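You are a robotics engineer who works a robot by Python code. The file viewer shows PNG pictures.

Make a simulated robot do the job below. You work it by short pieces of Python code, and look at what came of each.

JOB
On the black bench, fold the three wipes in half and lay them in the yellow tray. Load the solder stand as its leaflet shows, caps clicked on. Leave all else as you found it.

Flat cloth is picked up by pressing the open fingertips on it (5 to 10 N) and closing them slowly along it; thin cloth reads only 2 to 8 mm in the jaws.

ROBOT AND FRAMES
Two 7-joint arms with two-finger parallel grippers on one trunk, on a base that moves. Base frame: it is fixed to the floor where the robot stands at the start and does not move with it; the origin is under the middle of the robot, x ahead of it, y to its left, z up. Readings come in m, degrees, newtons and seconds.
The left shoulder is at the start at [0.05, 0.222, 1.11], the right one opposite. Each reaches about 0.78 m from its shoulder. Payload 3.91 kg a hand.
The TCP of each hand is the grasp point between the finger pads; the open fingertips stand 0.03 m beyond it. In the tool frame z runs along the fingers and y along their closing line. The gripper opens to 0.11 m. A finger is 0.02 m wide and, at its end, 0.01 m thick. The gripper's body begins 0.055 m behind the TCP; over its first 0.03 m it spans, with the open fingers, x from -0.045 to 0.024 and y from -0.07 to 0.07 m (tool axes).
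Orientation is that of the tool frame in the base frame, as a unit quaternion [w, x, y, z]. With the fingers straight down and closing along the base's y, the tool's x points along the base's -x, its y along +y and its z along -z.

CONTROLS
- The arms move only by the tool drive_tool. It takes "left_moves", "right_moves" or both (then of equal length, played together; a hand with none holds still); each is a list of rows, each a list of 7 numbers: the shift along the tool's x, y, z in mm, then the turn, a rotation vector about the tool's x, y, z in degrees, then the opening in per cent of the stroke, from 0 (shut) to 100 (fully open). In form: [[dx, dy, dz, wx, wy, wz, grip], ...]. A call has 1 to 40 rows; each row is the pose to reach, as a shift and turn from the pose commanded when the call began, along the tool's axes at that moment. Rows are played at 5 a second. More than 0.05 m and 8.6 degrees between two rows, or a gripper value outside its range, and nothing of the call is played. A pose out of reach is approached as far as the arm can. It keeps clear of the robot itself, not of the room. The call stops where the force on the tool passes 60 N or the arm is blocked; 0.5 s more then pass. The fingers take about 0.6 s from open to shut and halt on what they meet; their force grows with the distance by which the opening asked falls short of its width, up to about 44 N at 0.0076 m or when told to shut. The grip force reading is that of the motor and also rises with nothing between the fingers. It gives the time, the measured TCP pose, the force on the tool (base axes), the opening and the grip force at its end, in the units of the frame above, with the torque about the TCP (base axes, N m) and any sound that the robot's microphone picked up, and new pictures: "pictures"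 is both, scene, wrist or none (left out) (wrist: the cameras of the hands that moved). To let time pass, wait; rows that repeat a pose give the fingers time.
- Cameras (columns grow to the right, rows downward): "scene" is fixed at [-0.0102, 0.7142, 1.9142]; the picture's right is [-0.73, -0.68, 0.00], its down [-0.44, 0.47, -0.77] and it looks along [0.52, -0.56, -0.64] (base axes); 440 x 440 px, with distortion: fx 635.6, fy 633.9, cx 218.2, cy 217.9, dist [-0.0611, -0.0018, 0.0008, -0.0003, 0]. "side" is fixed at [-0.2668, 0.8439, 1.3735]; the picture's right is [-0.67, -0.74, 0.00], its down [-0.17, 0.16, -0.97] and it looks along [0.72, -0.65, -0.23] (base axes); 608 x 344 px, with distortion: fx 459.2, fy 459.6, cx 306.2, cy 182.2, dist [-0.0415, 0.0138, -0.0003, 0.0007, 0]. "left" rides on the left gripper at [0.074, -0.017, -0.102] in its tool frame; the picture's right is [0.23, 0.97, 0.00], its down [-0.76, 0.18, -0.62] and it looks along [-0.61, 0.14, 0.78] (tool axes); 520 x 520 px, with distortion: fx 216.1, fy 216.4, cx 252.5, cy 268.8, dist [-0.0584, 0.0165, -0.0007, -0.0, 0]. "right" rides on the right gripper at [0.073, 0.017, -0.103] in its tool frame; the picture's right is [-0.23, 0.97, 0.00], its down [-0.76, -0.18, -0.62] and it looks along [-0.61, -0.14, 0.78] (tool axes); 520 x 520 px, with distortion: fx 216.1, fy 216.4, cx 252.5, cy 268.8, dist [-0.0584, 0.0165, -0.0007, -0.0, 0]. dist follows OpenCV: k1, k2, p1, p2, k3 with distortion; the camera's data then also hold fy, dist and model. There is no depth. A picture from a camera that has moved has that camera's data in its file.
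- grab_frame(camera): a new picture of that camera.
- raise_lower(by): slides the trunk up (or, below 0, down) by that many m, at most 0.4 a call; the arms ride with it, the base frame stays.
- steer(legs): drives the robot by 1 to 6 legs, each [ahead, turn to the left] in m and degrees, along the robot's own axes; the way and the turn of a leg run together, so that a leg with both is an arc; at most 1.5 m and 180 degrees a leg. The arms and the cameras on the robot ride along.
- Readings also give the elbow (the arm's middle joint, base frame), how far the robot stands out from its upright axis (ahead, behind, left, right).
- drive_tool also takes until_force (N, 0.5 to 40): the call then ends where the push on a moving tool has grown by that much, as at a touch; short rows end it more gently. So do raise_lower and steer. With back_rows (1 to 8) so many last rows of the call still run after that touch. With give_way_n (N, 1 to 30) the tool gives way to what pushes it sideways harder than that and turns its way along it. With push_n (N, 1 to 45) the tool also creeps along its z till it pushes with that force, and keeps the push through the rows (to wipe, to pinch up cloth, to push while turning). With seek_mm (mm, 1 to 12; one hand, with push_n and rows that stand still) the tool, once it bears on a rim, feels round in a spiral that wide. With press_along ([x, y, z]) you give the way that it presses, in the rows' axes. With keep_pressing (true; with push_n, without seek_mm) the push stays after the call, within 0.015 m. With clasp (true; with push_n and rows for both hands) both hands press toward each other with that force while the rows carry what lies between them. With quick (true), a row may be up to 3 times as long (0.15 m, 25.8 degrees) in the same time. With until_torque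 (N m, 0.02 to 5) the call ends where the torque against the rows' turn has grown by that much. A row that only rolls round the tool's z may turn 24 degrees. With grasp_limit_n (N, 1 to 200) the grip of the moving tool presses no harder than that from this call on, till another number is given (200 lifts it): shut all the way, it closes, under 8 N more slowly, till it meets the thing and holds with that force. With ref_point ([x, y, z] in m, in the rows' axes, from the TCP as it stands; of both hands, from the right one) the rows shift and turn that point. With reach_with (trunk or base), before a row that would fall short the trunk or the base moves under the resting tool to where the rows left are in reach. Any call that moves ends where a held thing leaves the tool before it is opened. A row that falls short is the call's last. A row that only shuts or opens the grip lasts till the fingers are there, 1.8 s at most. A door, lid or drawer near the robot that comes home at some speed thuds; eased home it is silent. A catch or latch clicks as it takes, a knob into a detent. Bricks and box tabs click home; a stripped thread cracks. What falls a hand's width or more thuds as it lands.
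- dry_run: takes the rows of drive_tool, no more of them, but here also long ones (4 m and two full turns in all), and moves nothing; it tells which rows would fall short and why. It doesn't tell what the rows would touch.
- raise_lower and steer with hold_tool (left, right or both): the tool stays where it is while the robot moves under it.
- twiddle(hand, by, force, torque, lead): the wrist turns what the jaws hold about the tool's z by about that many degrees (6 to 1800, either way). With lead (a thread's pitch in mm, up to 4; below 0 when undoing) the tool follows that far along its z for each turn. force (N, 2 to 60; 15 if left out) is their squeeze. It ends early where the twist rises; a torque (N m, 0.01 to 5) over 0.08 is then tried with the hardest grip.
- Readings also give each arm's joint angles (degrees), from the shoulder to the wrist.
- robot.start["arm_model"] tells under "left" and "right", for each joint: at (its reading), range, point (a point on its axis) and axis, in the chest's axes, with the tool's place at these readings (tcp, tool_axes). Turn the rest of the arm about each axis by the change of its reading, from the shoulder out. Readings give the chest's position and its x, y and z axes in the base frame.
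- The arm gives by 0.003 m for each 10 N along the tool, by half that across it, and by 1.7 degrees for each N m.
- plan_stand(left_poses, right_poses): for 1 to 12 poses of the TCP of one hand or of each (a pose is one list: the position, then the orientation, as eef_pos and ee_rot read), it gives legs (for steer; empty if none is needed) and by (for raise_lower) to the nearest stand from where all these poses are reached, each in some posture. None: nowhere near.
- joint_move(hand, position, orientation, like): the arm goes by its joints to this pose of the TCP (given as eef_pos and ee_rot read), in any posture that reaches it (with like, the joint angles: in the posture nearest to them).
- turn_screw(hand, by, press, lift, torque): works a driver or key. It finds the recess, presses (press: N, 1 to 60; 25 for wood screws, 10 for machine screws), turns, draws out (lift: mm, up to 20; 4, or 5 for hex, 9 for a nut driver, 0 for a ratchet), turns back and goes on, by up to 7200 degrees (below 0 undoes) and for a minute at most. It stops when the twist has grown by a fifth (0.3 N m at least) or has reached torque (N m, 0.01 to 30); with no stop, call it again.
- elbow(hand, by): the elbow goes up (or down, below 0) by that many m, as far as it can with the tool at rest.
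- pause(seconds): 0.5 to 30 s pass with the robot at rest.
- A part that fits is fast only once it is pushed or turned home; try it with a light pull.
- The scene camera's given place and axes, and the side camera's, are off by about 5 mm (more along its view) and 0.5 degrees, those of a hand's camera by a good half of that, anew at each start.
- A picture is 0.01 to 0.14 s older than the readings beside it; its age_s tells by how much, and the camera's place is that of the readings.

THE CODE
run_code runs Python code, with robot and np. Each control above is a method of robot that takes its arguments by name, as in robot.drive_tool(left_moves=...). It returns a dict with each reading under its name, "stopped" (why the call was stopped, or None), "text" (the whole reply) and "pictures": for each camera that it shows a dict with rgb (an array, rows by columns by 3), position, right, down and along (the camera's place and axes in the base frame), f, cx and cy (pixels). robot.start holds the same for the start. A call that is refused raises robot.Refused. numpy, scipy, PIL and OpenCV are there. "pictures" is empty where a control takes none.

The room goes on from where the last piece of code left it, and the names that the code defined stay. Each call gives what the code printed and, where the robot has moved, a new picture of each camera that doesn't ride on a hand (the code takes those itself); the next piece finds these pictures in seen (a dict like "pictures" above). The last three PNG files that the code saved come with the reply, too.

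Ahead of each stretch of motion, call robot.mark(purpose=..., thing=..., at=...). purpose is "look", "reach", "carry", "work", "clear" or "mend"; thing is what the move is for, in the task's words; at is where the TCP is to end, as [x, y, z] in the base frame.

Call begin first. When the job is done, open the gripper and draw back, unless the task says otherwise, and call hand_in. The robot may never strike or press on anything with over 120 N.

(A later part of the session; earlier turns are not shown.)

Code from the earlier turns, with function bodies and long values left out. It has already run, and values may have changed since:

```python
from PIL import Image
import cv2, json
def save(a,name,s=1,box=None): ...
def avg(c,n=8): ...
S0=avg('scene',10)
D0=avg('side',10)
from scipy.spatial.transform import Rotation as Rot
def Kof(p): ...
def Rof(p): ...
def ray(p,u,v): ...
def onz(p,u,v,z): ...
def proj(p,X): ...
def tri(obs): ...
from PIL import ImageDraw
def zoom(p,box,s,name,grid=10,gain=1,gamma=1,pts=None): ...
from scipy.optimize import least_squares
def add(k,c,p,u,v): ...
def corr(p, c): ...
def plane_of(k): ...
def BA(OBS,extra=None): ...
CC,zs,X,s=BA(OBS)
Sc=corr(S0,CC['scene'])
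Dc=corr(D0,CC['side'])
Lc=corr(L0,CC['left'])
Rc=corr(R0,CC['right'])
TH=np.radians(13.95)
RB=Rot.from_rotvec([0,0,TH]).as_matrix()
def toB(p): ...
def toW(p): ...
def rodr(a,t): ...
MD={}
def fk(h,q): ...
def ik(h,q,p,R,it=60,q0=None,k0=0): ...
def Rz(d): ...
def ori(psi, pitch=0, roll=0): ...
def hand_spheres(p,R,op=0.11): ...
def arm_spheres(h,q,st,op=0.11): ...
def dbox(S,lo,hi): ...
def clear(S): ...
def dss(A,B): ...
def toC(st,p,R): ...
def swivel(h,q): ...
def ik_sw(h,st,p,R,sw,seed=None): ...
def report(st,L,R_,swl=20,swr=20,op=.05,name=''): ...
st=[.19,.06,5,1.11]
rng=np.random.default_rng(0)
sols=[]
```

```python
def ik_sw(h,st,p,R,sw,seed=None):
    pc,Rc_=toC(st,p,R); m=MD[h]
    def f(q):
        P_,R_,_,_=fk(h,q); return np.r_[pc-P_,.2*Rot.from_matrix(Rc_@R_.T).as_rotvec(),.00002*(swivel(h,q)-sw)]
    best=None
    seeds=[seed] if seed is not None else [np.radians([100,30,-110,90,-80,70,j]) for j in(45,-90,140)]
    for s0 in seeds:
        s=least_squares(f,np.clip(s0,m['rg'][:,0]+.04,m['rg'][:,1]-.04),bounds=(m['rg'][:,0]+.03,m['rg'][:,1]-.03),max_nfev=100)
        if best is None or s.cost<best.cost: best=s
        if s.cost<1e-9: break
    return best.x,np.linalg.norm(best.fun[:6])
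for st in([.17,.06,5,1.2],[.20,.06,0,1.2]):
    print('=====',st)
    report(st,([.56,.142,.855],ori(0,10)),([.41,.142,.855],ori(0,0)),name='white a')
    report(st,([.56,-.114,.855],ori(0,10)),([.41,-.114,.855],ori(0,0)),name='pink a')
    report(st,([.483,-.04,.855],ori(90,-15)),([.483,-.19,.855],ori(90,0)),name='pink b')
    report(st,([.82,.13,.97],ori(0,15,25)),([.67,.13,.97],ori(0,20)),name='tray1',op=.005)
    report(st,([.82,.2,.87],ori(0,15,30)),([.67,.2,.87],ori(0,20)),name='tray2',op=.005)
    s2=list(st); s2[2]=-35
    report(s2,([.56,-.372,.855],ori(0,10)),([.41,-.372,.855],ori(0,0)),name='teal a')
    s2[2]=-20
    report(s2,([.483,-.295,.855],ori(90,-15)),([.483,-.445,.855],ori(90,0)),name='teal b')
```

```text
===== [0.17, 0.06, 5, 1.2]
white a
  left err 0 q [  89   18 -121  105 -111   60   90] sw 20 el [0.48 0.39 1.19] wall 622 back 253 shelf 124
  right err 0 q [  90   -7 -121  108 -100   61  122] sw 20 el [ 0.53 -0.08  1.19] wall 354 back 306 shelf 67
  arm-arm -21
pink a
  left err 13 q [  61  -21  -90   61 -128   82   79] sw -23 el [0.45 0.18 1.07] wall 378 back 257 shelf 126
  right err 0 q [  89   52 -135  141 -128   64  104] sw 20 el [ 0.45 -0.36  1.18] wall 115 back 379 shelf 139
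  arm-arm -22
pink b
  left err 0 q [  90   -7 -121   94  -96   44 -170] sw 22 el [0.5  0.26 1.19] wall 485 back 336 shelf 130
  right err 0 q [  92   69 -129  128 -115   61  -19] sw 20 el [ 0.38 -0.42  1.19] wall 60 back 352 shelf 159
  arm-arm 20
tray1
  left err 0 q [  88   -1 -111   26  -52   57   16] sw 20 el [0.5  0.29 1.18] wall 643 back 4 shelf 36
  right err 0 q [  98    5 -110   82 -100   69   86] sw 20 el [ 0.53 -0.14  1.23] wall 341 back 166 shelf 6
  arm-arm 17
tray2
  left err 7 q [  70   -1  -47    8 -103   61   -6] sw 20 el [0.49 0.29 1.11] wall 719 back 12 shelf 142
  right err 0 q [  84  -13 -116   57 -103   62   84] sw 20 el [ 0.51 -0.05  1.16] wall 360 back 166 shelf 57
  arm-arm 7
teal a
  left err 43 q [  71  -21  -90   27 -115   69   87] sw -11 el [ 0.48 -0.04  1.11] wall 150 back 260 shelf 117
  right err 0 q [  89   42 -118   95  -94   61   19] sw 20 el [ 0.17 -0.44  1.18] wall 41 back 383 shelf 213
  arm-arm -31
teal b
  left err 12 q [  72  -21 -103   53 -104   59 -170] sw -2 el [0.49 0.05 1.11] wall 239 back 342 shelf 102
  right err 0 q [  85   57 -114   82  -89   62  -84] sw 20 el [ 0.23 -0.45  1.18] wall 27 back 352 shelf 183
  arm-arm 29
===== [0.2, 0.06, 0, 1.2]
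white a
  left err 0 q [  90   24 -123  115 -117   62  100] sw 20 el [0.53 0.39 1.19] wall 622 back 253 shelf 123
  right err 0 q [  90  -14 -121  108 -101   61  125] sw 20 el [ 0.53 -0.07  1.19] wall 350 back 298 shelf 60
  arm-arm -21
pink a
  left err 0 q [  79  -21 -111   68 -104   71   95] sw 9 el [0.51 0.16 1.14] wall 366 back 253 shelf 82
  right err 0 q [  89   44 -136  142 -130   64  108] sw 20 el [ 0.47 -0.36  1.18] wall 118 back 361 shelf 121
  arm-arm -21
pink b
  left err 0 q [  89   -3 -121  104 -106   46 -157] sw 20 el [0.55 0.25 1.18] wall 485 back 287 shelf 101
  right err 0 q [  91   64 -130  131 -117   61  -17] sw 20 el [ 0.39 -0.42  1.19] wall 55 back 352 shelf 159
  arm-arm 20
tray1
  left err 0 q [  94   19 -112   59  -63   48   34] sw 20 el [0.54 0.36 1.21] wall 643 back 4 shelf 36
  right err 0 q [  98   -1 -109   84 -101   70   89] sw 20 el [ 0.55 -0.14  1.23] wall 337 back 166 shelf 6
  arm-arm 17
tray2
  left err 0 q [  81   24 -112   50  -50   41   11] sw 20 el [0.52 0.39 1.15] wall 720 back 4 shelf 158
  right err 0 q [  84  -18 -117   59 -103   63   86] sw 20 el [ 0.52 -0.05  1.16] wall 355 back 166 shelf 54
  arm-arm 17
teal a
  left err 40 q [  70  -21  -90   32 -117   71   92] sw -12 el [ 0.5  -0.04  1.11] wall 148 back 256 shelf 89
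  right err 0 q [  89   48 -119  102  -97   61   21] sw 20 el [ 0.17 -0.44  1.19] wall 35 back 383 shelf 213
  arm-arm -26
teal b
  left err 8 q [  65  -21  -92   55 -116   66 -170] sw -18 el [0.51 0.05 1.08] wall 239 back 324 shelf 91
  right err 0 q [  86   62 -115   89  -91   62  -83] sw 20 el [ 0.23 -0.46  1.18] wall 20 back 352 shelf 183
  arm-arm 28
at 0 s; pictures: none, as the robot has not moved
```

```python
from scipy.spatial.transform import Slerp
ST=dict(robot.start)
def upd(r):
    global ST
    ST={**ST,**{k:v for k,v in r.items() if k not in('pictures',)}}; return r
def q2R(q): return Rot.from_quat([q[1],q[2],q[3],q[0]]).as_matrix()
def R2q(R):
    x,y,z,w=Rot.from_matrix(R).as_quat(); return [float(w),float(x),float(y),float(z)]
def cur(h): return toB(ST[h+'_eef_pos']),RB.T@q2R(ST[h+'_ee_rot'])
def stand():
    c=toB(ST['chest position']); ax=ST['chest axes'][0]
    return [c[0],c[1],np.degrees(np.arctan2(ax[1],ax[0])-TH),c[2]]
def row(p0,R0,p,R,g):
    return [float(v) for v in np.r_[R0.T@(np.array(p)-p0)*1000,Rot.from_matrix(R0.T@R).as_rotvec(degrees=True),g]]
def hyp(st,p,R):
    # pose seen from hypothetical stand st, put into the present stand
    pc,Rc_=toC(st,p,R); s=stand(); Rs=Rz(s[2]); return Rs@pc+[s[0],s[1],s[3]],Rs@Rc_
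print(stand())
st=[.19,.06,2,1.2]
p0,R0_=cur('right')
rows=[row(p0,R0_,*hyp(st,p,R),40) for p,R in[([.41,.142,.95],ori(180)),([.41,.142,.855],ori(180)),([.67,.2,.87],ori(180,-20))]]
print(robot.dry_run(right_moves=rows)['text'])
qa=MD['right']['at']
for tgt in([.41,.142,.95],[.43,-.114,.97],[.45,-.2,1.05]):
  qb,e=ik_sw('right',st,tgt,ori(180),20); print(np.degrees(qb).round(),e)
  for t in np.linspace(0,1,11):
    q=qa+(qb-qa)*t; S,el,wr=arm_spheres('right',q,st); p=Rz(st[2])@fk('right',q)[0]+[st[0],st[1],st[3]]
    print(round(t,1),p.round(2),el.round(2),{k:round(v*1000) for k,v in clear(S).items()},'low',(S[:,2]-S[:,3]).min().round(3))
```

```text
[np.float64(0.0), np.float64(0.0), np.float64(-13.95), np.float64(1.1098999999999999)]
right hand would fall short: row 1, 2, 3 (row 1: joint 1, 2 at its end (1 is at the shoulder); short by 0.195 m and 1.0 degrees; another posture of the arm reaches the last pose; with reach_with the robot looks for a place from which the rows are in reach)
[ 101.   -7. -108.  115.  -88.   68.  -58.] 1.2212460935962238e-09
0.0 [ 0.49 -0.11  1.11] [ 0.37 -0.36  1.39] {'wall': 120, 'back': 373, 'shelf': 133} low 1.078
0.1 [ 0.51 -0.16  1.12] [ 0.31 -0.41  1.35] {'wall': 68, 'back': 341, 'shelf': 106} low 1.079
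0.2 [ 0.52 -0.19  1.11] [ 0.28 -0.44  1.29] {'wall': 34, 'back': 324, 'shelf': 88} low 1.061
0.3 [ 0.54 -0.19  1.09] [ 0.28 -0.46  1.21] {'wall': 21, 'back': 311, 'shelf': 69} low 1.035
0.4 [ 0.55 -0.15  1.07] [ 0.3  -0.45  1.15] {'wall': 30, 'back': 295, 'shelf': 53} low 1.014
0.5 [ 0.55 -0.08  1.06] [ 0.35 -0.42  1.1 ] {'wall': 59, 'back': 283, 'shelf': 41} low 1.006
0.6 [0.53 0.01 1.06] [ 0.42 -0.37  1.08] {'wall': 106, 'back': 285, 'shelf': 43} low 1.006
0.7 [0.5  0.09 1.06] [ 0.48 -0.31  1.09] {'wall': 168, 'back': 313, 'shelf': 72} low 1.008
0.8 [0.45 0.14 1.04] [ 0.53 -0.24  1.13] {'wall': 238, 'back': 306, 'shelf': 64} low 0.992
0.9 [0.41 0.16 1.  ] [ 0.55 -0.17  1.19] {'wall': 311, 'back': 287, 'shelf': 49} low 0.958
1.0 [0.41 0.14 0.95] [ 0.53 -0.09  1.25] {'wall': 348, 'back': 298, 'shelf': 83} low 0.92
[ 123.   43. -138.  142.  -87.   58.  -91.] 0.025547279957536344
0.0 [ 0.49 -0.11  1.11] [ 0.37 -0.36  1.39] {'wall': 120, 'back': 373, 'shelf': 133} low 1.078
0.1 [ 0.5  -0.17  1.11] [ 0.31 -0.4   1.37] {'wall': 82, 'back': 357, 'shelf': 118} low 1.077
0.2 [ 0.5 -0.2  1.1] [ 0.27 -0.43  1.34] {'wall': 53, 'back': 352, 'shelf': 113} low 1.061
0.3 [ 0.5  -0.2   1.08] [ 0.25 -0.45  1.29] {'wall': 32, 'back': 353, 'shelf': 111} low 1.036
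0.4 [ 0.49 -0.18  1.06] [ 0.26 -0.46  1.24] {'wall': 22, 'back': 353, 'shelf': 111} low 1.01
0.5 [ 0.49 -0.14  1.05] [ 0.28 -0.46  1.2 ] {'wall': 21, 'back': 353, 'shelf': 111} low 0.99
0.6 [ 0.48 -0.1   1.03] [ 0.32 -0.45  1.18] {'wall': 31, 'back': 359, 'shelf': 117} low 0.977
0.7 [ 0.47 -0.06  1.02] [ 0.37 -0.43  1.18] {'wall': 48, 'back': 371, 'shelf': 130} low 0.964
0.8 [ 0.45 -0.05  1.  ] [ 0.42 -0.41  1.21] {'wall': 71, 'back': 385, 'shelf': 143} low 0.95
0.9 [ 0.44 -0.06  0.98] [ 0.44 -0.38  1.25] {'wall': 99, 'back': 389, 'shelf': 152} low 0.938
1.0 [ 0.45 -0.11  0.97] [ 0.45 -0.35  1.31] {'wall': 130, 'back': 382, 'shelf': 157} low 0.935
[ 153.   76. -145.  142.  -75.   85. -119.] 0.012677991319057806
0.0 [ 0.49 -0.11  1.11] [ 0.37 -0.36  1.39] {'wall': 120, 'back': 373, 'shelf': 133} low 1.078
0.1 [ 0.49 -0.17  1.12] [ 0.3  -0.39  1.39] {'wall': 93, 'back': 363, 'shelf': 126} low 1.091
0.2 [ 0.49 -0.22  1.13] [ 0.25 -0.41  1.36] {'wall': 69, 'back': 366, 'shelf': 131} low 1.093
0.3 [ 0.48 -0.24  1.12] [ 0.22 -0.43  1.33] {'wall': 49, 'back': 375, 'shelf': 138} low 1.078
0.4 [ 0.47 -0.25  1.1 ] [ 0.2  -0.44  1.28] {'wall': 35, 'back': 381, 'shelf': 142} low 1.057
0.5 [ 0.47 -0.23  1.08] [ 0.21 -0.45  1.24] {'wall': 25, 'back': 384, 'shelf': 142} low 1.036
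0.6 [ 0.47 -0.21  1.07] [ 0.23 -0.46  1.21] {'wall': 20, 'back': 384, 'shelf': 142} low 1.022
0.7 [ 0.46 -0.19  1.06] [ 0.26 -0.46  1.2 ] {'wall': 20, 'back': 385, 'shelf': 143} low 1.013
0.8 [ 0.46 -0.18  1.06] [ 0.29 -0.46  1.21] {'wall': 22, 'back': 389, 'shelf': 147} low 1.01
0.9 [ 0.46 -0.18  1.05] [ 0.31 -0.45  1.23] {'wall': 27, 'back': 393, 'shelf': 151} low 1.012
1.0 [ 0.46 -0.2   1.05] [ 0.31 -0.44  1.27] {'wall': 34, 'back': 396, 'shelf': 155} low 1.021
at 0 s; pictures: scene, side
```

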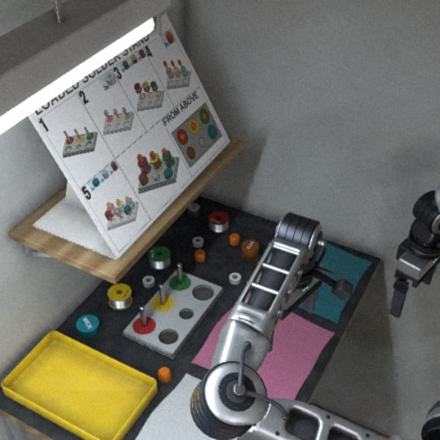

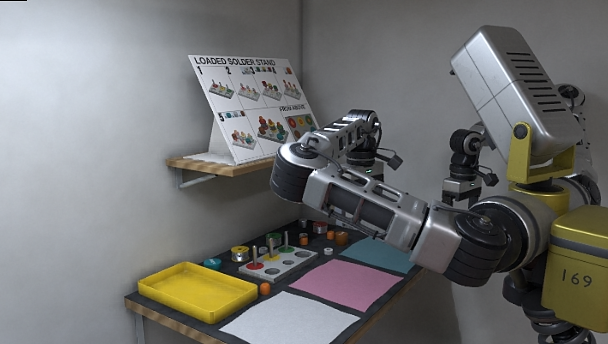

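```python
def rect(p,z,a0,a1,b0,b1,res=0.0005,name=None,gamma=.75,grid=.02,pts=None):
    A=np.arange(a1,a0,-res);B=np.arange(b1,b0,-res); aa,bb=np.meshgrid(A,B,indexing='ij')
    Xw=toW(np.c_[aa.ravel(),bb.ravel(),np.full(aa.size,z)])
    Y=(Xw-p['position'])@Rof(p).T; x=Y[:,0]/Y[:,2];y=Y[:,1]/Y[:,2]; r2=x*x+y*y; k=p['dist']
    f=1+k[0]*r2+k[1]*r2*r2; xd=x*f+2*k[2]*x*y+k[3]*(r2+2*x*x); yd=y*f+k[2]*(r2+2*y*y)+2*k[3]*x*y
    u=p['f']*xd+p['cx']; v=p['fy']*yd+p['cy']; u[Y[:,2]<=0]=-10
    im=cv2.remap(p['rgb'],u.reshape(aa.shape).astype(np.float32),v.reshape(aa.shape).astype(np.float32),cv2.INTER_CUBIC)
    im=Image.fromarray(((im/255.)**gamma*255).astype(np.uint8)); d=ImageDraw.Draw(im)
    if grid:
        for a in np.arange(np.ceil(a0/grid),a1/grid)*grid:
            d.text((2,(a1-a)/res-5),f'{a:.3f}',fill=(255,255,0))
            for b in np.arange(np.ceil(b0/grid),b1/grid)*grid:
                x_,y_=(b1-b)/res,(a1-a)/res; d.ellipse([x_-1,y_-1,x_+1,y_+1],fill=(0,255,255))
        for b in np.arange(np.ceil(b0/grid),b1/grid)*grid: d.text(((b1-b)/res-14,2),f'{b:.3f}',fill=(255,255,0))
    if pts is not None:
        for q in pts:
            x_,y_=(b1-q[1])/res,(a1-q[0])/res; d.ellipse([x_-2,y_-2,x_+2,y_+2],fill=(255,0,255))
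    if name: im.save(name)
    return im
i1=rect(Sc,.858,.58,.94,0,.32); i2=rect(Dc,.858,.58,.94,0,.32)
def hcat(ims,name):
    W=sum(i.width for i in ims);H=max(i.height for i in ims);o=Image.new('RGB',(W,H));x=0
    for i in ims:o.paste(i,(x,0));x+=i.width
    o.save(name)
hcat([i1,i2],'a.png')
rect(Lc,.826,.33,.66,-.53,.3,res=.0006,name='b.png',grid=.05)
zoom(S0,(160,0,240,120),6,'t1.png'); zoom(D0,(270,0,350,120),6,'t2.png'); hcat([Image.open('t1.png'),Image.open('t2.png')],'c.png')
import os; os.remove('t1.png'); os.remove('t2.png')
```

```text
at 0 s; pictures: a.png, b.png, c.png
```

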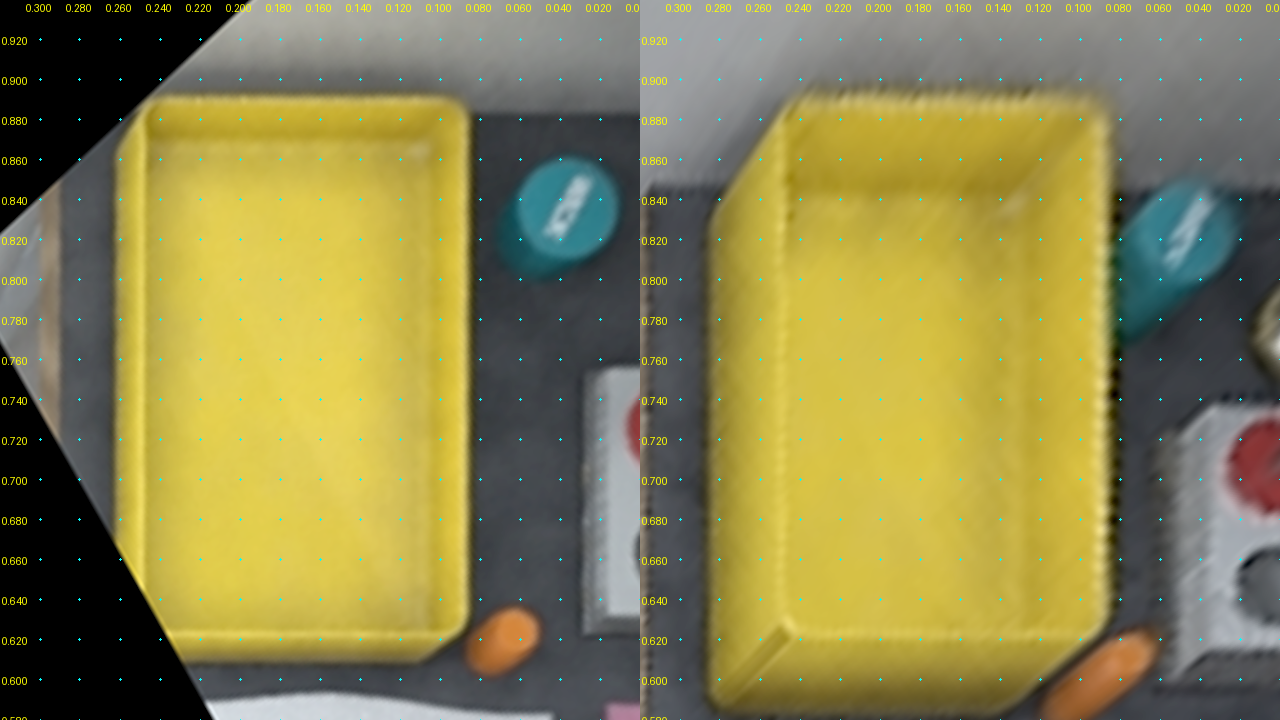

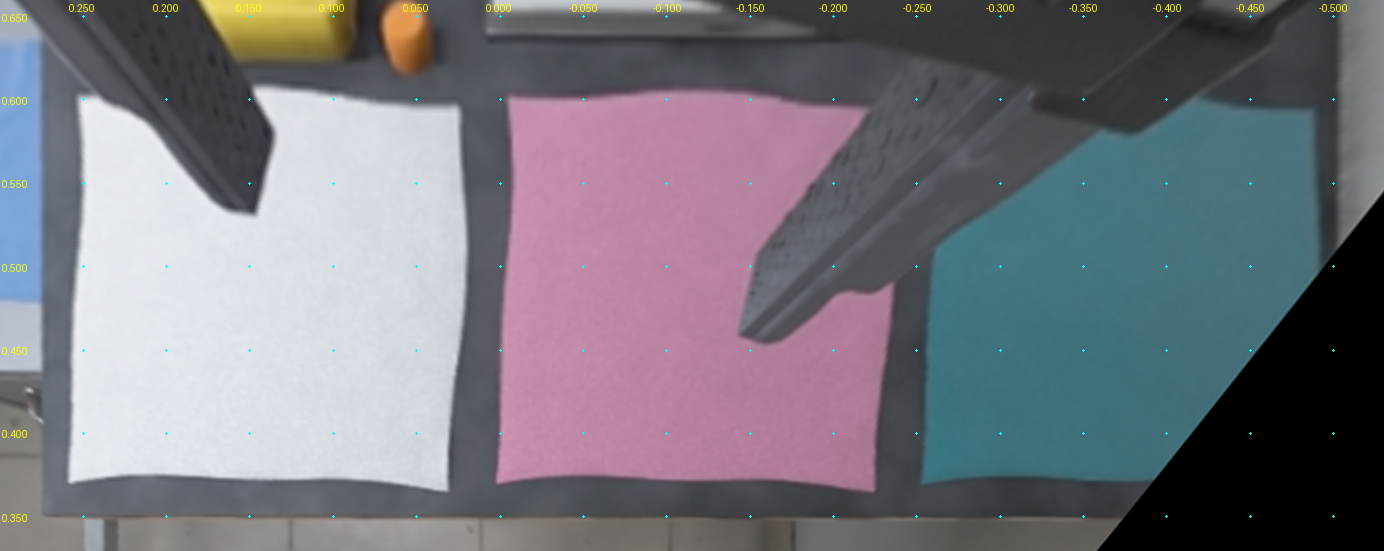

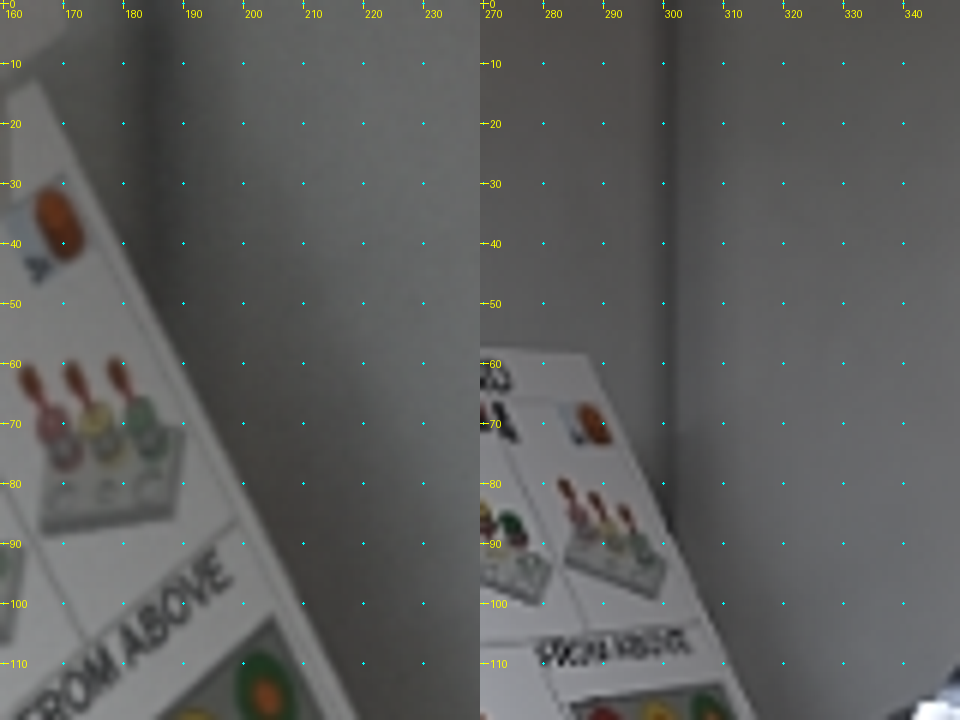

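```python
def line2(p,u,v):
    o,d=ray(p,u,v); return toB(o)[:2],toB(d)[:2]
o1,d1=line2(Sc,183.7,20);o2,d2=line2(Dc,301,50); t=np.linalg.solve(np.c_[d1,-d2],o2-o1); print('corner',o1+d1*t[0])
for st in([.19,.065,2,1.18],):
    report(st,([.56,.136,.855],ori(0,10)),([.41,.142,.855],ori(180,0)),name='white a')
    report(st,([.83,.12,.97],ori(0,18,20)),([.68,.12,.97],ori(180,-25)),name='tray1',op=.005)
    report(st,([.83,.21,.87],ori(0,18,30)),([.68,.21,.87],ori(180,-25)),name='tray2',op=.005)
    for th in(-10,-20):
        s2=list(st); s2[2]=th
        report(s2,([.56,-.12,.855],ori(0,10)),([.41,-.113,.855],ori(180,0)),name=f'pink {th}')
    for th in(-45,-55):
        s2=list(st); s2[2]=th
        report(s2,([.56,-.377,.855],ori(0,10)),([.41,-.368,.855],ori(180,0)),name=f'teal {th}')
zoom(D0,(430,120,510,215),12,'a.png',gamma=.6)
```

```text
corner [ 0.9083 -0.5122]
white a
  left err 0 q [  92   21 -121  112 -111   62   97] sw 20 el [0.51 0.39 1.18] wall 616 back 253 shelf 123
  right err 0 q [  92  -10 -119  111  -99   62  -56] sw 20 el [ 0.54 -0.08  1.18] wall 355 back 297 shelf 57
  arm-arm 20
tray1
  left err 0 q [  94    9 -111   48  -67   52   35] sw 20 el [0.53 0.33 1.19] wall 625 back 1 shelf 19
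  right err 0 q [ 100    5 -109   88 -105   71  -89] sw 20 el [ 0.54 -0.15  1.23] wall 327 back 207 shelf 14
  arm-arm 45
tray2
  left err 0 q [  82   19 -111   42  -48   43    8] sw 20 el [0.51 0.38 1.13] wall 729 back 1 shelf 164
  right err 0 q [  86  -16 -116   61 -108   64  -91] sw 20 el [ 0.52 -0.05  1.15] wall 362 back 207 shelf 62
  arm-arm 49
pink -10
  left err 0 q [  88  -13 -116   76  -96   67  103] sw 20 el [0.54 0.14 1.16] wall 360 back 253 shelf 49
  right err 0 q [  94   36 -129  137 -117   63  -84] sw 20 el [ 0.42 -0.37  1.18] wall 112 back 415 shelf 175
  arm-arm 33
pink -20
  left err 0 q [  90   -1 -116   86  -99   67  112] sw 20 el [0.58 0.13 1.17] wall 360 back 249 shelf 9
  right err 0 q [  93   26 -125  129 -110   62  -93] sw 20 el [ 0.38 -0.36  1.19] wall 114 back 450 shelf 213
  arm-arm 33
teal -45
  left err 10 q [  75  -21  -91   17 -109   75   86] sw -7 el [ 0.48 -0.09  1.11] wall 112 back 255 shelf 116
  right err 0 q [  91   31 -117   91  -90   63 -166] sw 20 el [ 0.16 -0.41  1.17] wall 65 back 450 shelf 228
  arm-arm 31
teal -55
  left err 0 q [  84   -2 -114   42  -87   71  102] sw 20 el [ 0.55 -0.11  1.14] wall 103 back 253 shelf 45
  right err 5 q [  87   18 -112   81  -90   67 -170] sw 17 el [ 0.14 -0.38  1.16] wall 97 back 451 shelf 229
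  arm-arm 36
at 0 s; pictures: a.png
```

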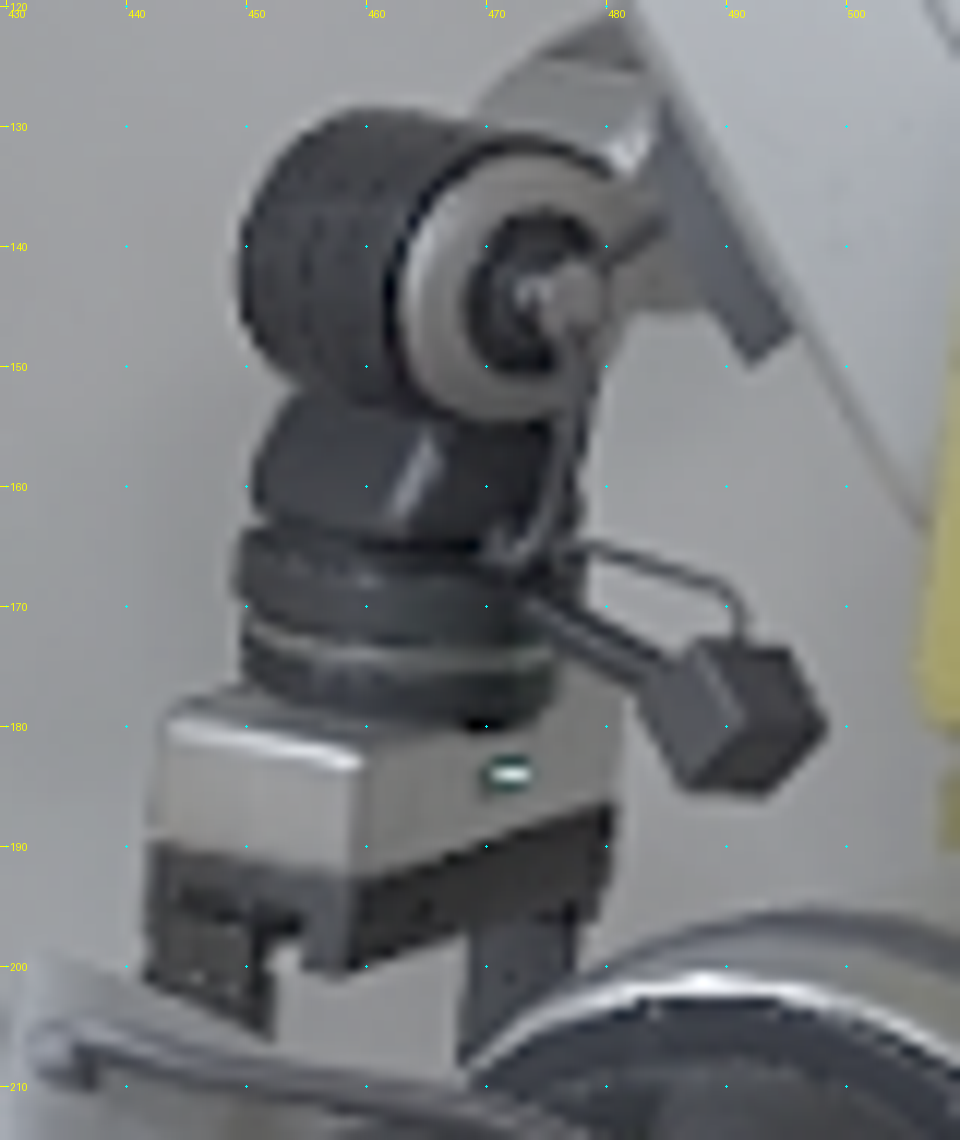

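```python
def pose(p,R): return [float(v) for v in toW(p)]+R2q(RB@R)
def endstand(legs,s=None):
    s=list(s or stand())
    for d,t in legs:
        c=d*np.sinc(np.radians(t)/2/np.pi); hd=np.radians(s[2]+t/2); s[0]+=c*np.cos(hd); s[1]+=c*np.sin(hd); s[2]+=t
    return np.round(s,3)
for L,R_ in [([pose([.82,.12,.97],ori(0,20,20)),pose([.82,.21,.87],ori(0,20,30)),pose([.56,.136,.855],ori(0,10))],[pose([.67,.12,.97],ori(180,-25)),pose([.67,.21,.87],ori(180,-25)),pose([.41,.142,.855],ori(180))]),
  ([pose([.85,.1,.87],ori(0,0))],[pose([.85,-.1,.87],ori(0,0))]),
  ([pose([.80,.1,.87],ori(0,0))],[pose([.80,-.3,.87],ori(0,0))])]:
    r=robot.plan_stand(left_poses=L,right_poses=R_); print(r['text'])
    if r.get('legs'): print(endstand(r['legs']))
```

```text
legs: None
by: None
legs: None
by: None
legs: None
by: None
at 0 s; pictures: scene, side
```

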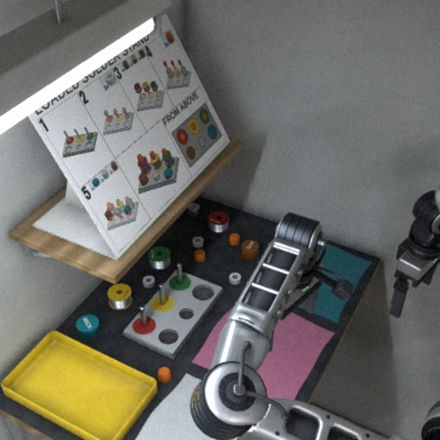

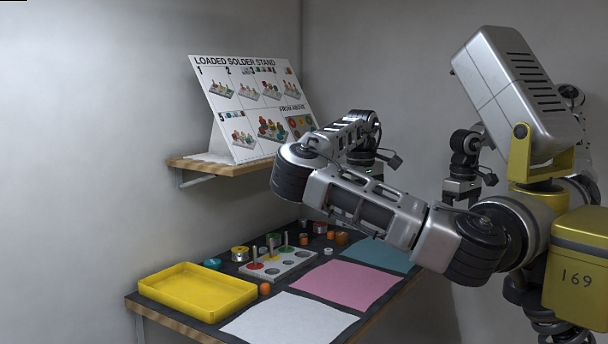

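```python
import time
for a in(.66,.70,.73,.76,.79,.82):
    t0=time.time()
    r=robot.plan_stand(left_poses=[pose([a,.16,.87],ori(0,0))],right_poses=[pose([a,-.2,.87],ori(0,0))]); print(a,r['text'].replace('\n',' '),endstand(r['legs']) if r.get('legs') else None,round(time.time()-t0,1))
for a in(.75,.8,.85,.9):
    r=robot.plan_stand(left_poses=[pose([a,.2,.87],ori(0,0))]); print('L',a,r['text'].replace('\n',' '),endstand(r['legs']) if r.get('legs') else None)
for p,R in(([.83,-.425,.848],ori(0,35)),([.83,-.425,.848],ori(0,0)),([.82,-.08,.848],ori(0,35))):
    r=robot.plan_stand(right_poses=[pose(p,R)]); print('R',p,r['text'].replace('\n',' '),endstand(r['legs']) if r.get('legs') else None)
```

```text
0.66 legs: [[0.075, 0.0], [0.0, 15.0]] by: 0.0 [ 0.073 -0.018  1.05   1.11 ] 0.2
0.7 legs: None by: None None 0.2
0.73 legs: None by: None None 0.2
0.76 legs: None by: None None 0.2
0.79 legs: None by: None None 0.2
0.82 legs: None by: None None 0.2
L 0.75 legs: [[0.075, 0.0], [0.0, -30.0]] by: 0.0 [  0.073  -0.018 -43.95    1.11 ]
L 0.8 legs: [[0.075, 0.0], [0.0, -30.0]] by: 0.0 [  0.073  -0.018 -43.95    1.11 ]
L 0.85 legs: None by: None None
L 0.9 legs: [[0.0, 32.0], [1.4151, 0.0], [0.0, 58.0]] by: 0.0 [ 1.345  0.438 76.05   1.11 ]
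R [0.83, -0.425, 0.848] legs: [[0.0, -63.4], [0.1677, 0.0], [0.0, 123.4]] by: -0.1 [ 0.037 -0.164 46.05   1.11 ]
R [0.83, -0.425, 0.848] legs: [[0.0, -39.8], [1.1715, 0.0], [0.0, 129.8]] by: 0.0 [ 0.693 -0.945 76.05   1.11 ]
R [0.82, -0.08, 0.848] legs: [[0.075, 0.0], [0.0, 60.0]] by: 0.0 [ 0.073 -0.018 46.05   1.11 ]
at 0 s; pictures: scene, side
```

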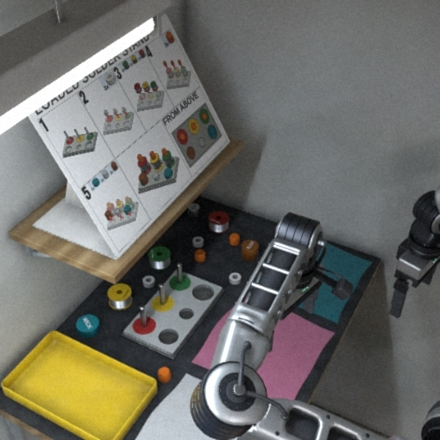

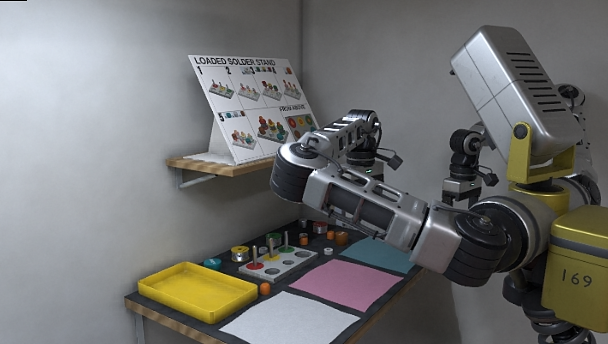

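```python
def grip_pct(h): return float(np.clip(ST[h+'_opening']/0.1102*100,0,100))
GR={'left':100.,'right':100.}
def path(h,wps,ns):
    # wps: list of (p,R,g); ns rows for each leg
    p,R=cur(h); g=GR[h]; out=[]
    for (p1,R1,g1),n in zip(wps,ns):
        p1=p if p1 is None else np.array(p1,float); R1=R if R1 is None else R1; g1=g if g1 is None else g1
        rv=Rot.from_matrix(R.T@R1).as_rotvec()
        for i in range(1,n+1):
            t=i/n; out.append((p+(p1-p)*t,R@Rot.from_rotvec(rv*t).as_matrix(),g+(g1-g)*t))
        p,R,g=p1,R1,g1
    return out
def counts(W,step,dang):
    ns=None
    for h,wps in W.items():
        p,R=cur(h); n=[]
        for i,(p1,R1,g1) in enumerate(wps):
            p1=p if p1 is None else np.array(p1,float); R1=R if R1 is None else R1
            s=step[i] if hasattr(step,'__len__') else step
            n.append(max(1,int(np.ceil(max(np.linalg.norm(p1-p)/s,np.degrees(Rot.from_matrix(R.T@R1).magnitude())/dang)-1e-6)))); p,R=p1,R1
        ns=n if ns is None else list(np.maximum(ns,n))
    return ns
def smooth(h,seq,k):
    P_=np.array([cur(h)[0]]+[s[0] for s in seq])
    for _ in range(k): P_[1:-1]=.25*P_[:-2]+.5*P_[1:-1]+.25*P_[2:]
    return [(P_[i+1],s[1],s[2]) for i,s in enumerate(seq)]
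def plan(left=None,right=None,step=.04,dang=8,sm=0,ns=None):
    W={h:w for h,w in(('left',left),('right',right)) if w}
    ns=ns or counts(W,step,dang)
    return {h:smooth(h,path(h,w,ns),sm) for h,w in W.items()}
def rows_of(PL): return {h+'_moves':[row(*cur(h),*s) for s in seq] for h,seq in PL.items()}
def show(r=None):
    print('t',ST['time'],'stopped',ST.get('stopped'),'stand',np.round(stand(),3), {k:v for k,v in (r or {}).items() if 'sound' in k or 'heard' in k})
    for h in('left','right'):
        p,R=cur(h); q=np.radians(ST[h+'_joint angles'])
        print(f"  {h} p {p} z {R[:,2].round(3)} x {R[:,0].round(3)} op {ST[h+'_opening']} gf {ST[h+'_grip_force']} F {toB(ST[h+'_wrist_force']).round(1)} q {np.degrees(q).round().astype(int)} sw {swivel(h,q):.0f} el {toB(ST[h+'_elbow']).round(2)}")
def go(PL,**kw):
    r=upd(robot.drive_tool(**rows_of(PL),**kw))
    for h in PL: GR[h]=PL[h][-1][2]
    return r
def sim(PL,st=None,verbose=False,qs=None):
    st=st or stand(); Q=dict(qs) if qs else {h:np.radians(ST[h+'_joint angles']) for h in('left','right')}; worst={}
    n=len(next(iter(PL.values())))
    for i in range(n):
        SS={}
        for h in Q:
            op=GR[h]*.0011
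            if h in PL:
                Q[h],e=ik(h,Q[h],*toC(st,PL[h][i][0],PL[h][i][1])); op=PL[h][i][2]*.0011
                worst[h+' err']=min(worst.get(h+' err',(0,0)),(-round(e*1000),i))
            SS[h]=arm_spheres(h,Q[h],st,op)[0]
            if h in PL:
                for k,v in clear(SS[h]).items(): worst[h[0]+' '+k]=min(worst.get(h[0]+' '+k,(9999,0)),(round(v*1000),i))
        worst['arm-arm']=min(worst.get('arm-arm',(9999,0)),(round(dss(SS['left'],SS['right'])*1000),i))
    print('rows',n,worst)
    for h in PL: print('  end',h,np.degrees(Q[h]).round().astype(int),'sw',round(swivel(h,Q[h])))
    return Q
def mark(purpose,thing,p): robot.mark(purpose=purpose,thing=thing,at=[float(v) for v in toW(p)])
tp=toB([.372,.065,1.02])
PL=plan(left=[(tp,ori(-13.95-3,8),41)]); 
# make sure the turn goes counter-clockwise
print([round(np.degrees(np.arctan2(s[1][1,0],s[1][0,0]))) for s in PL['left']])
sim(PL); print(robot.dry_run(**rows_of(PL))['text'])
```

```text
[174, -179, -171, -163, -156, -148, -140, -133, -125, -117, -110, -102, -94, -87, -79, -71, -63, -56, -48, -40, -32, -25, -17]
rows 23 {'left err': (0, 0), 'l wall': (427, 13), 'l back': (435, 22), 'l shelf': (193, 22), 'arm-arm': (100, 9)}
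  end left [ 126   27 -109  115  -69   75   78] sw 27
every row is in reach
at 0 s; pictures: scene, side
```

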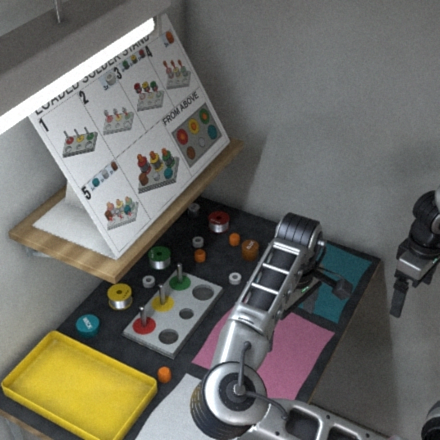

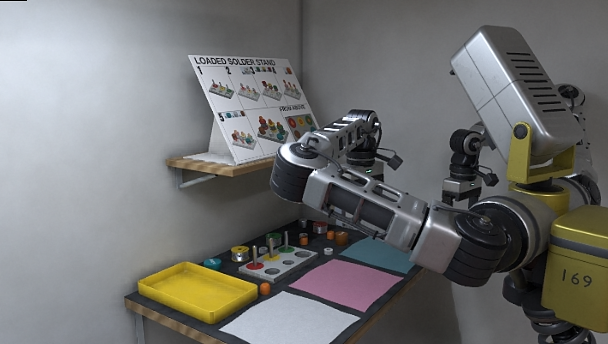

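```python
tp=toB([.372,.06,1.05])
mark('reach','white wipe',tp)
PL=plan(left=[(tp,ori(-13.95-3,0),41)],dang=8.4)
r=go(PL); show(r); print(r['text'])
L1=avg('left',4); save(L1['rgb'],'a.png',2)
```

```text
t 4.9 stopped None stand [ -0.      0.    -13.95    1.109] {}
  left p [ 0.3756 -0.0312  1.0501] z [-0.002 -0.001 -1.   ] x [ 0.958 -0.287 -0.002] op 0.0449 gf 0.0 F [-0.3 -1.3 -0.5] q [ 130   24 -110  106  -56   79   69] sw 30 el [0.34 0.25 1.28]
  right p [ 0.2369 -0.2452  1.0179] z [-0.001  0.002 -1.   ] x [-0.971  0.241  0.002] op 0.1102 gf 0.0 F [ 0.  -0.6  0.1] q [ -27  134   45  135  -55   70 -114] sw 34 el [ 0.06 -0.45  1.3 ]
time: 4.9
left_eef_pos: [0.372, 0.0603, 1.0501]
left_ee_rot: [0.001, 1.0, -0.024, -0.001]
left_wrist_force: [0.0, -1.3, -0.5]
left_wrist_torque: [0.31, 0.12, -0.04]
left_opening: 0.0449
left_grip_force: 0.0
left_joint angles: [129.6, 24.2, -110.3, 106.2, -55.6, 79.3, 69.3]
left_elbow: [0.269, 0.327, 1.282]
right_eef_pos: [0.289, -0.1809, 1.0179]
right_ee_rot: [-0.001, 0.0, 1.0, 0.001]
right_wrist_force: [0.2, -0.6, 0.1]
right_wrist_torque: [0.07, 0.03, -0.03]
right_opening: 0.1102
right_grip_force: 0.0
right_joint angles: [-27.2, 134.5, 45.2, 134.8, -55.2, 69.6, -114.1]
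right_elbow: [0.163, -0.424, 1.298]
left joints allow a turn about the tool's z of: [250.0, -130.0]
trunk travel left (down, up): [-0.352, 0.131]
robot x, y, heading: [-0.0021, -0.002, 0.1]
stands out: [0.47, 0.29, 0.39, 0.5]
chest position: [-0.0001, 0.0001, 1.1094]
chest axes: [[1.0, 0.0, 0.0001], [0.0, 1.0, -0.0001], [-0.0001, 0.0001, 1.0]]
at 5 s; pictures: scene, side, a.png
```

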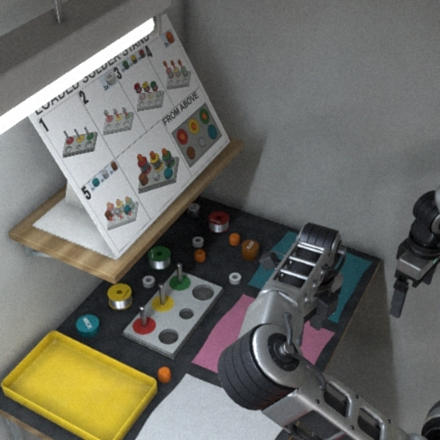

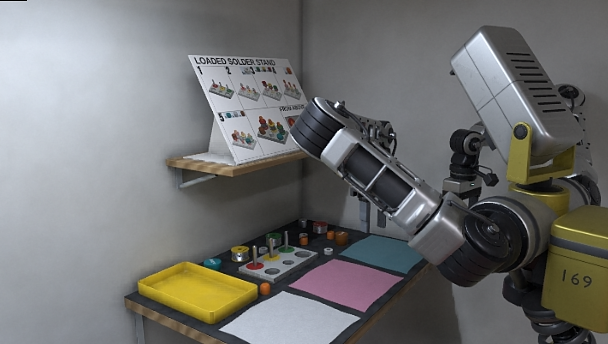

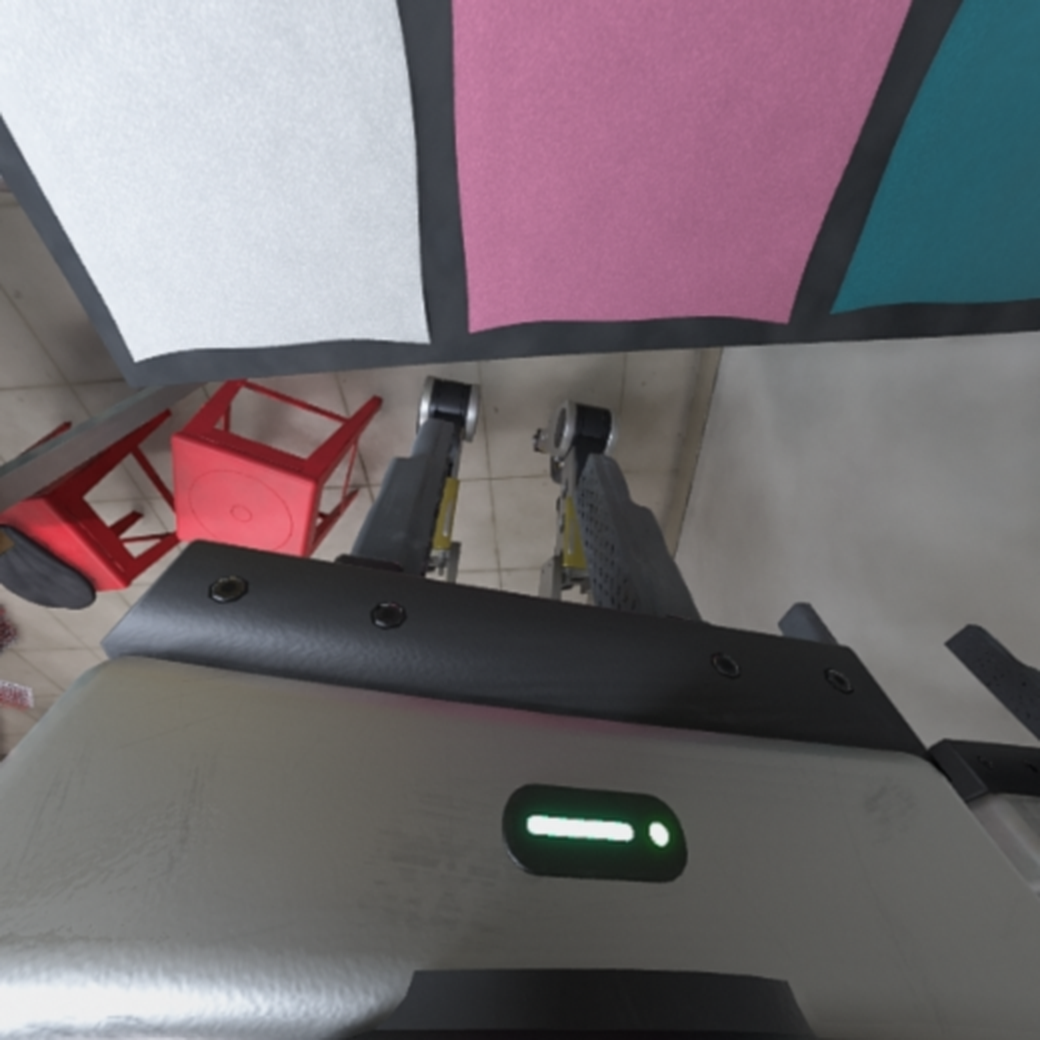

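```python
L1c=corr(L1,CC['left'])
print('baseboard',toB(onz(L1c,352,176,0)),toB(onz(L1c,333,260,0)),toB(onz(L1c,361,176,0.08)))
legs1=[[0.03,46]]; legs2=[[0.152,-22],[0.0,-8]]
s1=endstand(legs1); s2=endstand(legs2,s1); print(s1,s2)
qa=np.radians(ST['right_joint angles']); ql=np.radians(ST['left_joint angles'])
sc=[0,0,0,1.11]
for tgt in([.27,-.08,1.0],[.28,-.12,1.0],[.25,-.05,1.0]):
  qb,e=ik_sw('right',sc,tgt,ori(178),25); print(tgt,np.degrees(qb).round(),e)
  SL=arm_spheres('left',ql,s1,.045)[0]; o=[]
  for t in np.linspace(0,1,11):
    q=qa+(qb-qa)*t; S,el,wr=arm_spheres('right',q,s1)
    o.append((round(clear(S)['wall']*1000),round(dss(S,SL)*1000),round((S[:,2]-S[:,3]).min(),2)))
  print(o)
print(clear(arm_spheres('left',ql,s2,.045)[0]))
```

```text
baseboard [ 0.1079 -0.5293  0.    ] [-0.4317 -0.5177  0.    ] [ 0.1297 -0.5392  0.08  ]
Traceback (most recent call last):
  File "code20", line 5, in <module>
    s1=endstand(legs1); s2=endstand(legs2,s1); print(s1,s2)
                           ~~~~~~~~^^^^^^^^^^
  File "code16", line 4, in endstand
    s=list(s or stand())
           ^^^^^^^^^^^^
ValueError: The truth value of an array with more than one element is ambiguous. Use a.any() or a.all()
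at 5 s; pictures: none, as the robot has not moved
```

```python
def endstand(legs,s=None):
    s=list(stand() if s is None else s)
    for d,t in legs:
        c=d*np.sinc(np.radians(t)/2/np.pi); hd=np.radians(s[2]+t/2); s[0]+=c*np.cos(hd); s[1]+=c*np.sin(hd); s[2]+=t
    return [float(round(v,3)) for v in s]
def clear(S):
    return dict(wall=(S[:,1]-S[:,3]).min()+.535,back=.907-(S[:,0]+S[:,3]).max(),shelf=min(dbox(S,[.663,-.345,1.135],[.92,.118,1.16]),dbox(S,[.69,-.33,1.16],[.92,.1,1.5])))
legs1=[[0.02,52]]; legs2=[[0.165,-36]]
s1=endstand(legs1); s2=endstand(legs2,s1); print(s1,s2)
qa=np.radians(ST['right_joint angles']); ql=np.radians(ST['left_joint angles'])
sc=[0,0,0,1.11]
for tgt in([.27,-.08,1.0],[.28,-.12,1.0],[.25,-.05,1.0]):
  qb,e=ik_sw('right',sc,tgt,ori(178),25); print(tgt,np.degrees(qb).round(),e)
  SL=arm_spheres('left',ql,s1,.045)[0]; o=[]
  for t in np.linspace(0,1,11):
    q=qa+(qb-qa)*t; S,el,wr=arm_spheres('right',q,s1)
    o.append((round(clear(S)['wall']*1000),round(dss(S,SL)*1000),float(round((S[:,2]-S[:,3]).min(),2))))
  print(o)
print(clear(arm_spheres('left',ql,s2,.045)[0]))
```

```text
[0.019, 0.004, 38.05, 1.109] [0.171, 0.06, 2.05, 1.109]
[0.27, -0.08, 1.0] [ 125.   31. -104.  132.  -64.   75.  -85.] 2.3479416170913057e-09
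[(233, 106, 0.99), (166, 162, 1.0), (118, 197, 1.0), (93, 202, 0.99), (95, 183, 0.98), (120, 146, 0.98), (163, 99, 0.98), (216, 67, 0.98), (269, 47, 0.98), (315, 30, 0.97), (345, 29, 0.97)]
[0.28, -0.12, 1.0] [ 130.   40. -111.  134.  -64.   74.  -93.] 6.086303656275221e-09
[(233, 106, 0.99), (168, 162, 1.0), (119, 200, 1.0), (92, 209, 0.99), (89, 193, 0.98), (108, 160, 0.97), (144, 120, 0.97), (190, 92, 0.97), (235, 74, 0.97), (275, 57, 0.97), (302, 55, 0.97)]
[0.25, -0.05, 1.0] [123.  25. -99. 132. -64.  75. -77.] 2.3574815400497175e-09
[(233, 106, 0.99), (165, 161, 1.0), (116, 194, 1.0), (94, 196, 0.99), (99, 174, 0.98), (130, 132, 0.98), (179, 81, 0.99), (238, 49, 0.99), (297, 30, 0.99), (345, 24, 0.98), (352, 34, 0.97)]
{'wall': np.float64(0.5986555275329527), 'back': np.float64(0.25412548682332003), 'shelf': np.float64(0.012732836158001172)}
at 5 s; pictures: none, as the robot has not moved
```

```python
mark('reach','white wipe',[.41,.142,.856])
r=upd(robot.steer(legs=[[0.02,52]])); show(r); print(r['text'])
s=stand(); Rs=Rz(s[2])
qb,e=ik_sw('right',[0,0,0,s[3]],[.27,-.08,1.0],ori(178),25)
p=Rs@np.array([.27,-.08,1.0])+[s[0],s[1],0]; R=Rs@ori(178)
if r['stopped'] is None:
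    try:
        r=upd(robot.joint_move(hand='right',position=[float(v) for v in toW(p)],orientation=R2q(RB@R),like=[float(v) for v in np.degrees(qb)])); show(r)
    except robot.Refused as ex: print('refused',ex)
```

```text
t 7.7 stopped None stand [ 0.019  0.004 38.146  1.109] {}
  left p [0.2744 0.2811 1.0501] z [-0.001 -0.004 -1.   ] x [ 0.818  0.575 -0.003] op 0.0449 gf 0.1 F [ 1.1 -0.6 -1.3] q [ 130   24 -110  106  -56   79   69] sw 30 el [0.03 0.43 1.28]
  right p [0.3584 0.0403 1.018 ] z [-0.002 -0.    -1.   ] x [-0.786 -0.618  0.002] op 0.1102 gf 0.2 F [ 1.  -0.1 -0.4] q [ -27  135   45  135  -55   70 -114] sw 34 el [ 0.41 -0.23  1.3 ]
time: 7.7
left_eef_pos: [0.1985, 0.339, 1.0501]
left_ee_rot: [0.002, 0.91, 0.415, -0.001]
left_wrist_force: [1.2, -0.3, -1.3]
left_wrist_torque: [0.07, 0.3, 0.02]
left_opening: 0.0449
left_grip_force: 0.1
left_joint angles: [129.5, 24.3, -110.2, 106.3, -55.7, 79.3, 69.1]
left_elbow: [-0.075, 0.423, 1.282]
right_eef_pos: [0.3381, 0.1255, 1.018]
right_ee_rot: [-0.001, -0.439, 0.898, 0.0]
right_wrist_force: [1.0, 0.1, -0.4]
right_wrist_torque: [-0.08, 0.25, 0.08]
right_opening: 0.1102
right_grip_force: 0.2
right_joint angles: [-27.2, 134.6, 45.2, 134.8, -55.2, 69.6, -114.2]
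right_elbow: [0.452, -0.124, 1.298]
trunk travel left (down, up): [-0.351, 0.131]
robot x, y, heading: [0.019, 0.0093, 51.9]
stands out: [0.47, 0.29, 0.39, 0.5]
chest position: [0.0177, 0.0085, 1.1094]
chest axes: [[0.6143, 0.789, 0.0002], [-0.789, 0.6143, 0.0001], [0.0, -0.0002, 1.0]]
refused it found no way there; nothing moved
at 8 s; pictures: scene, side
```

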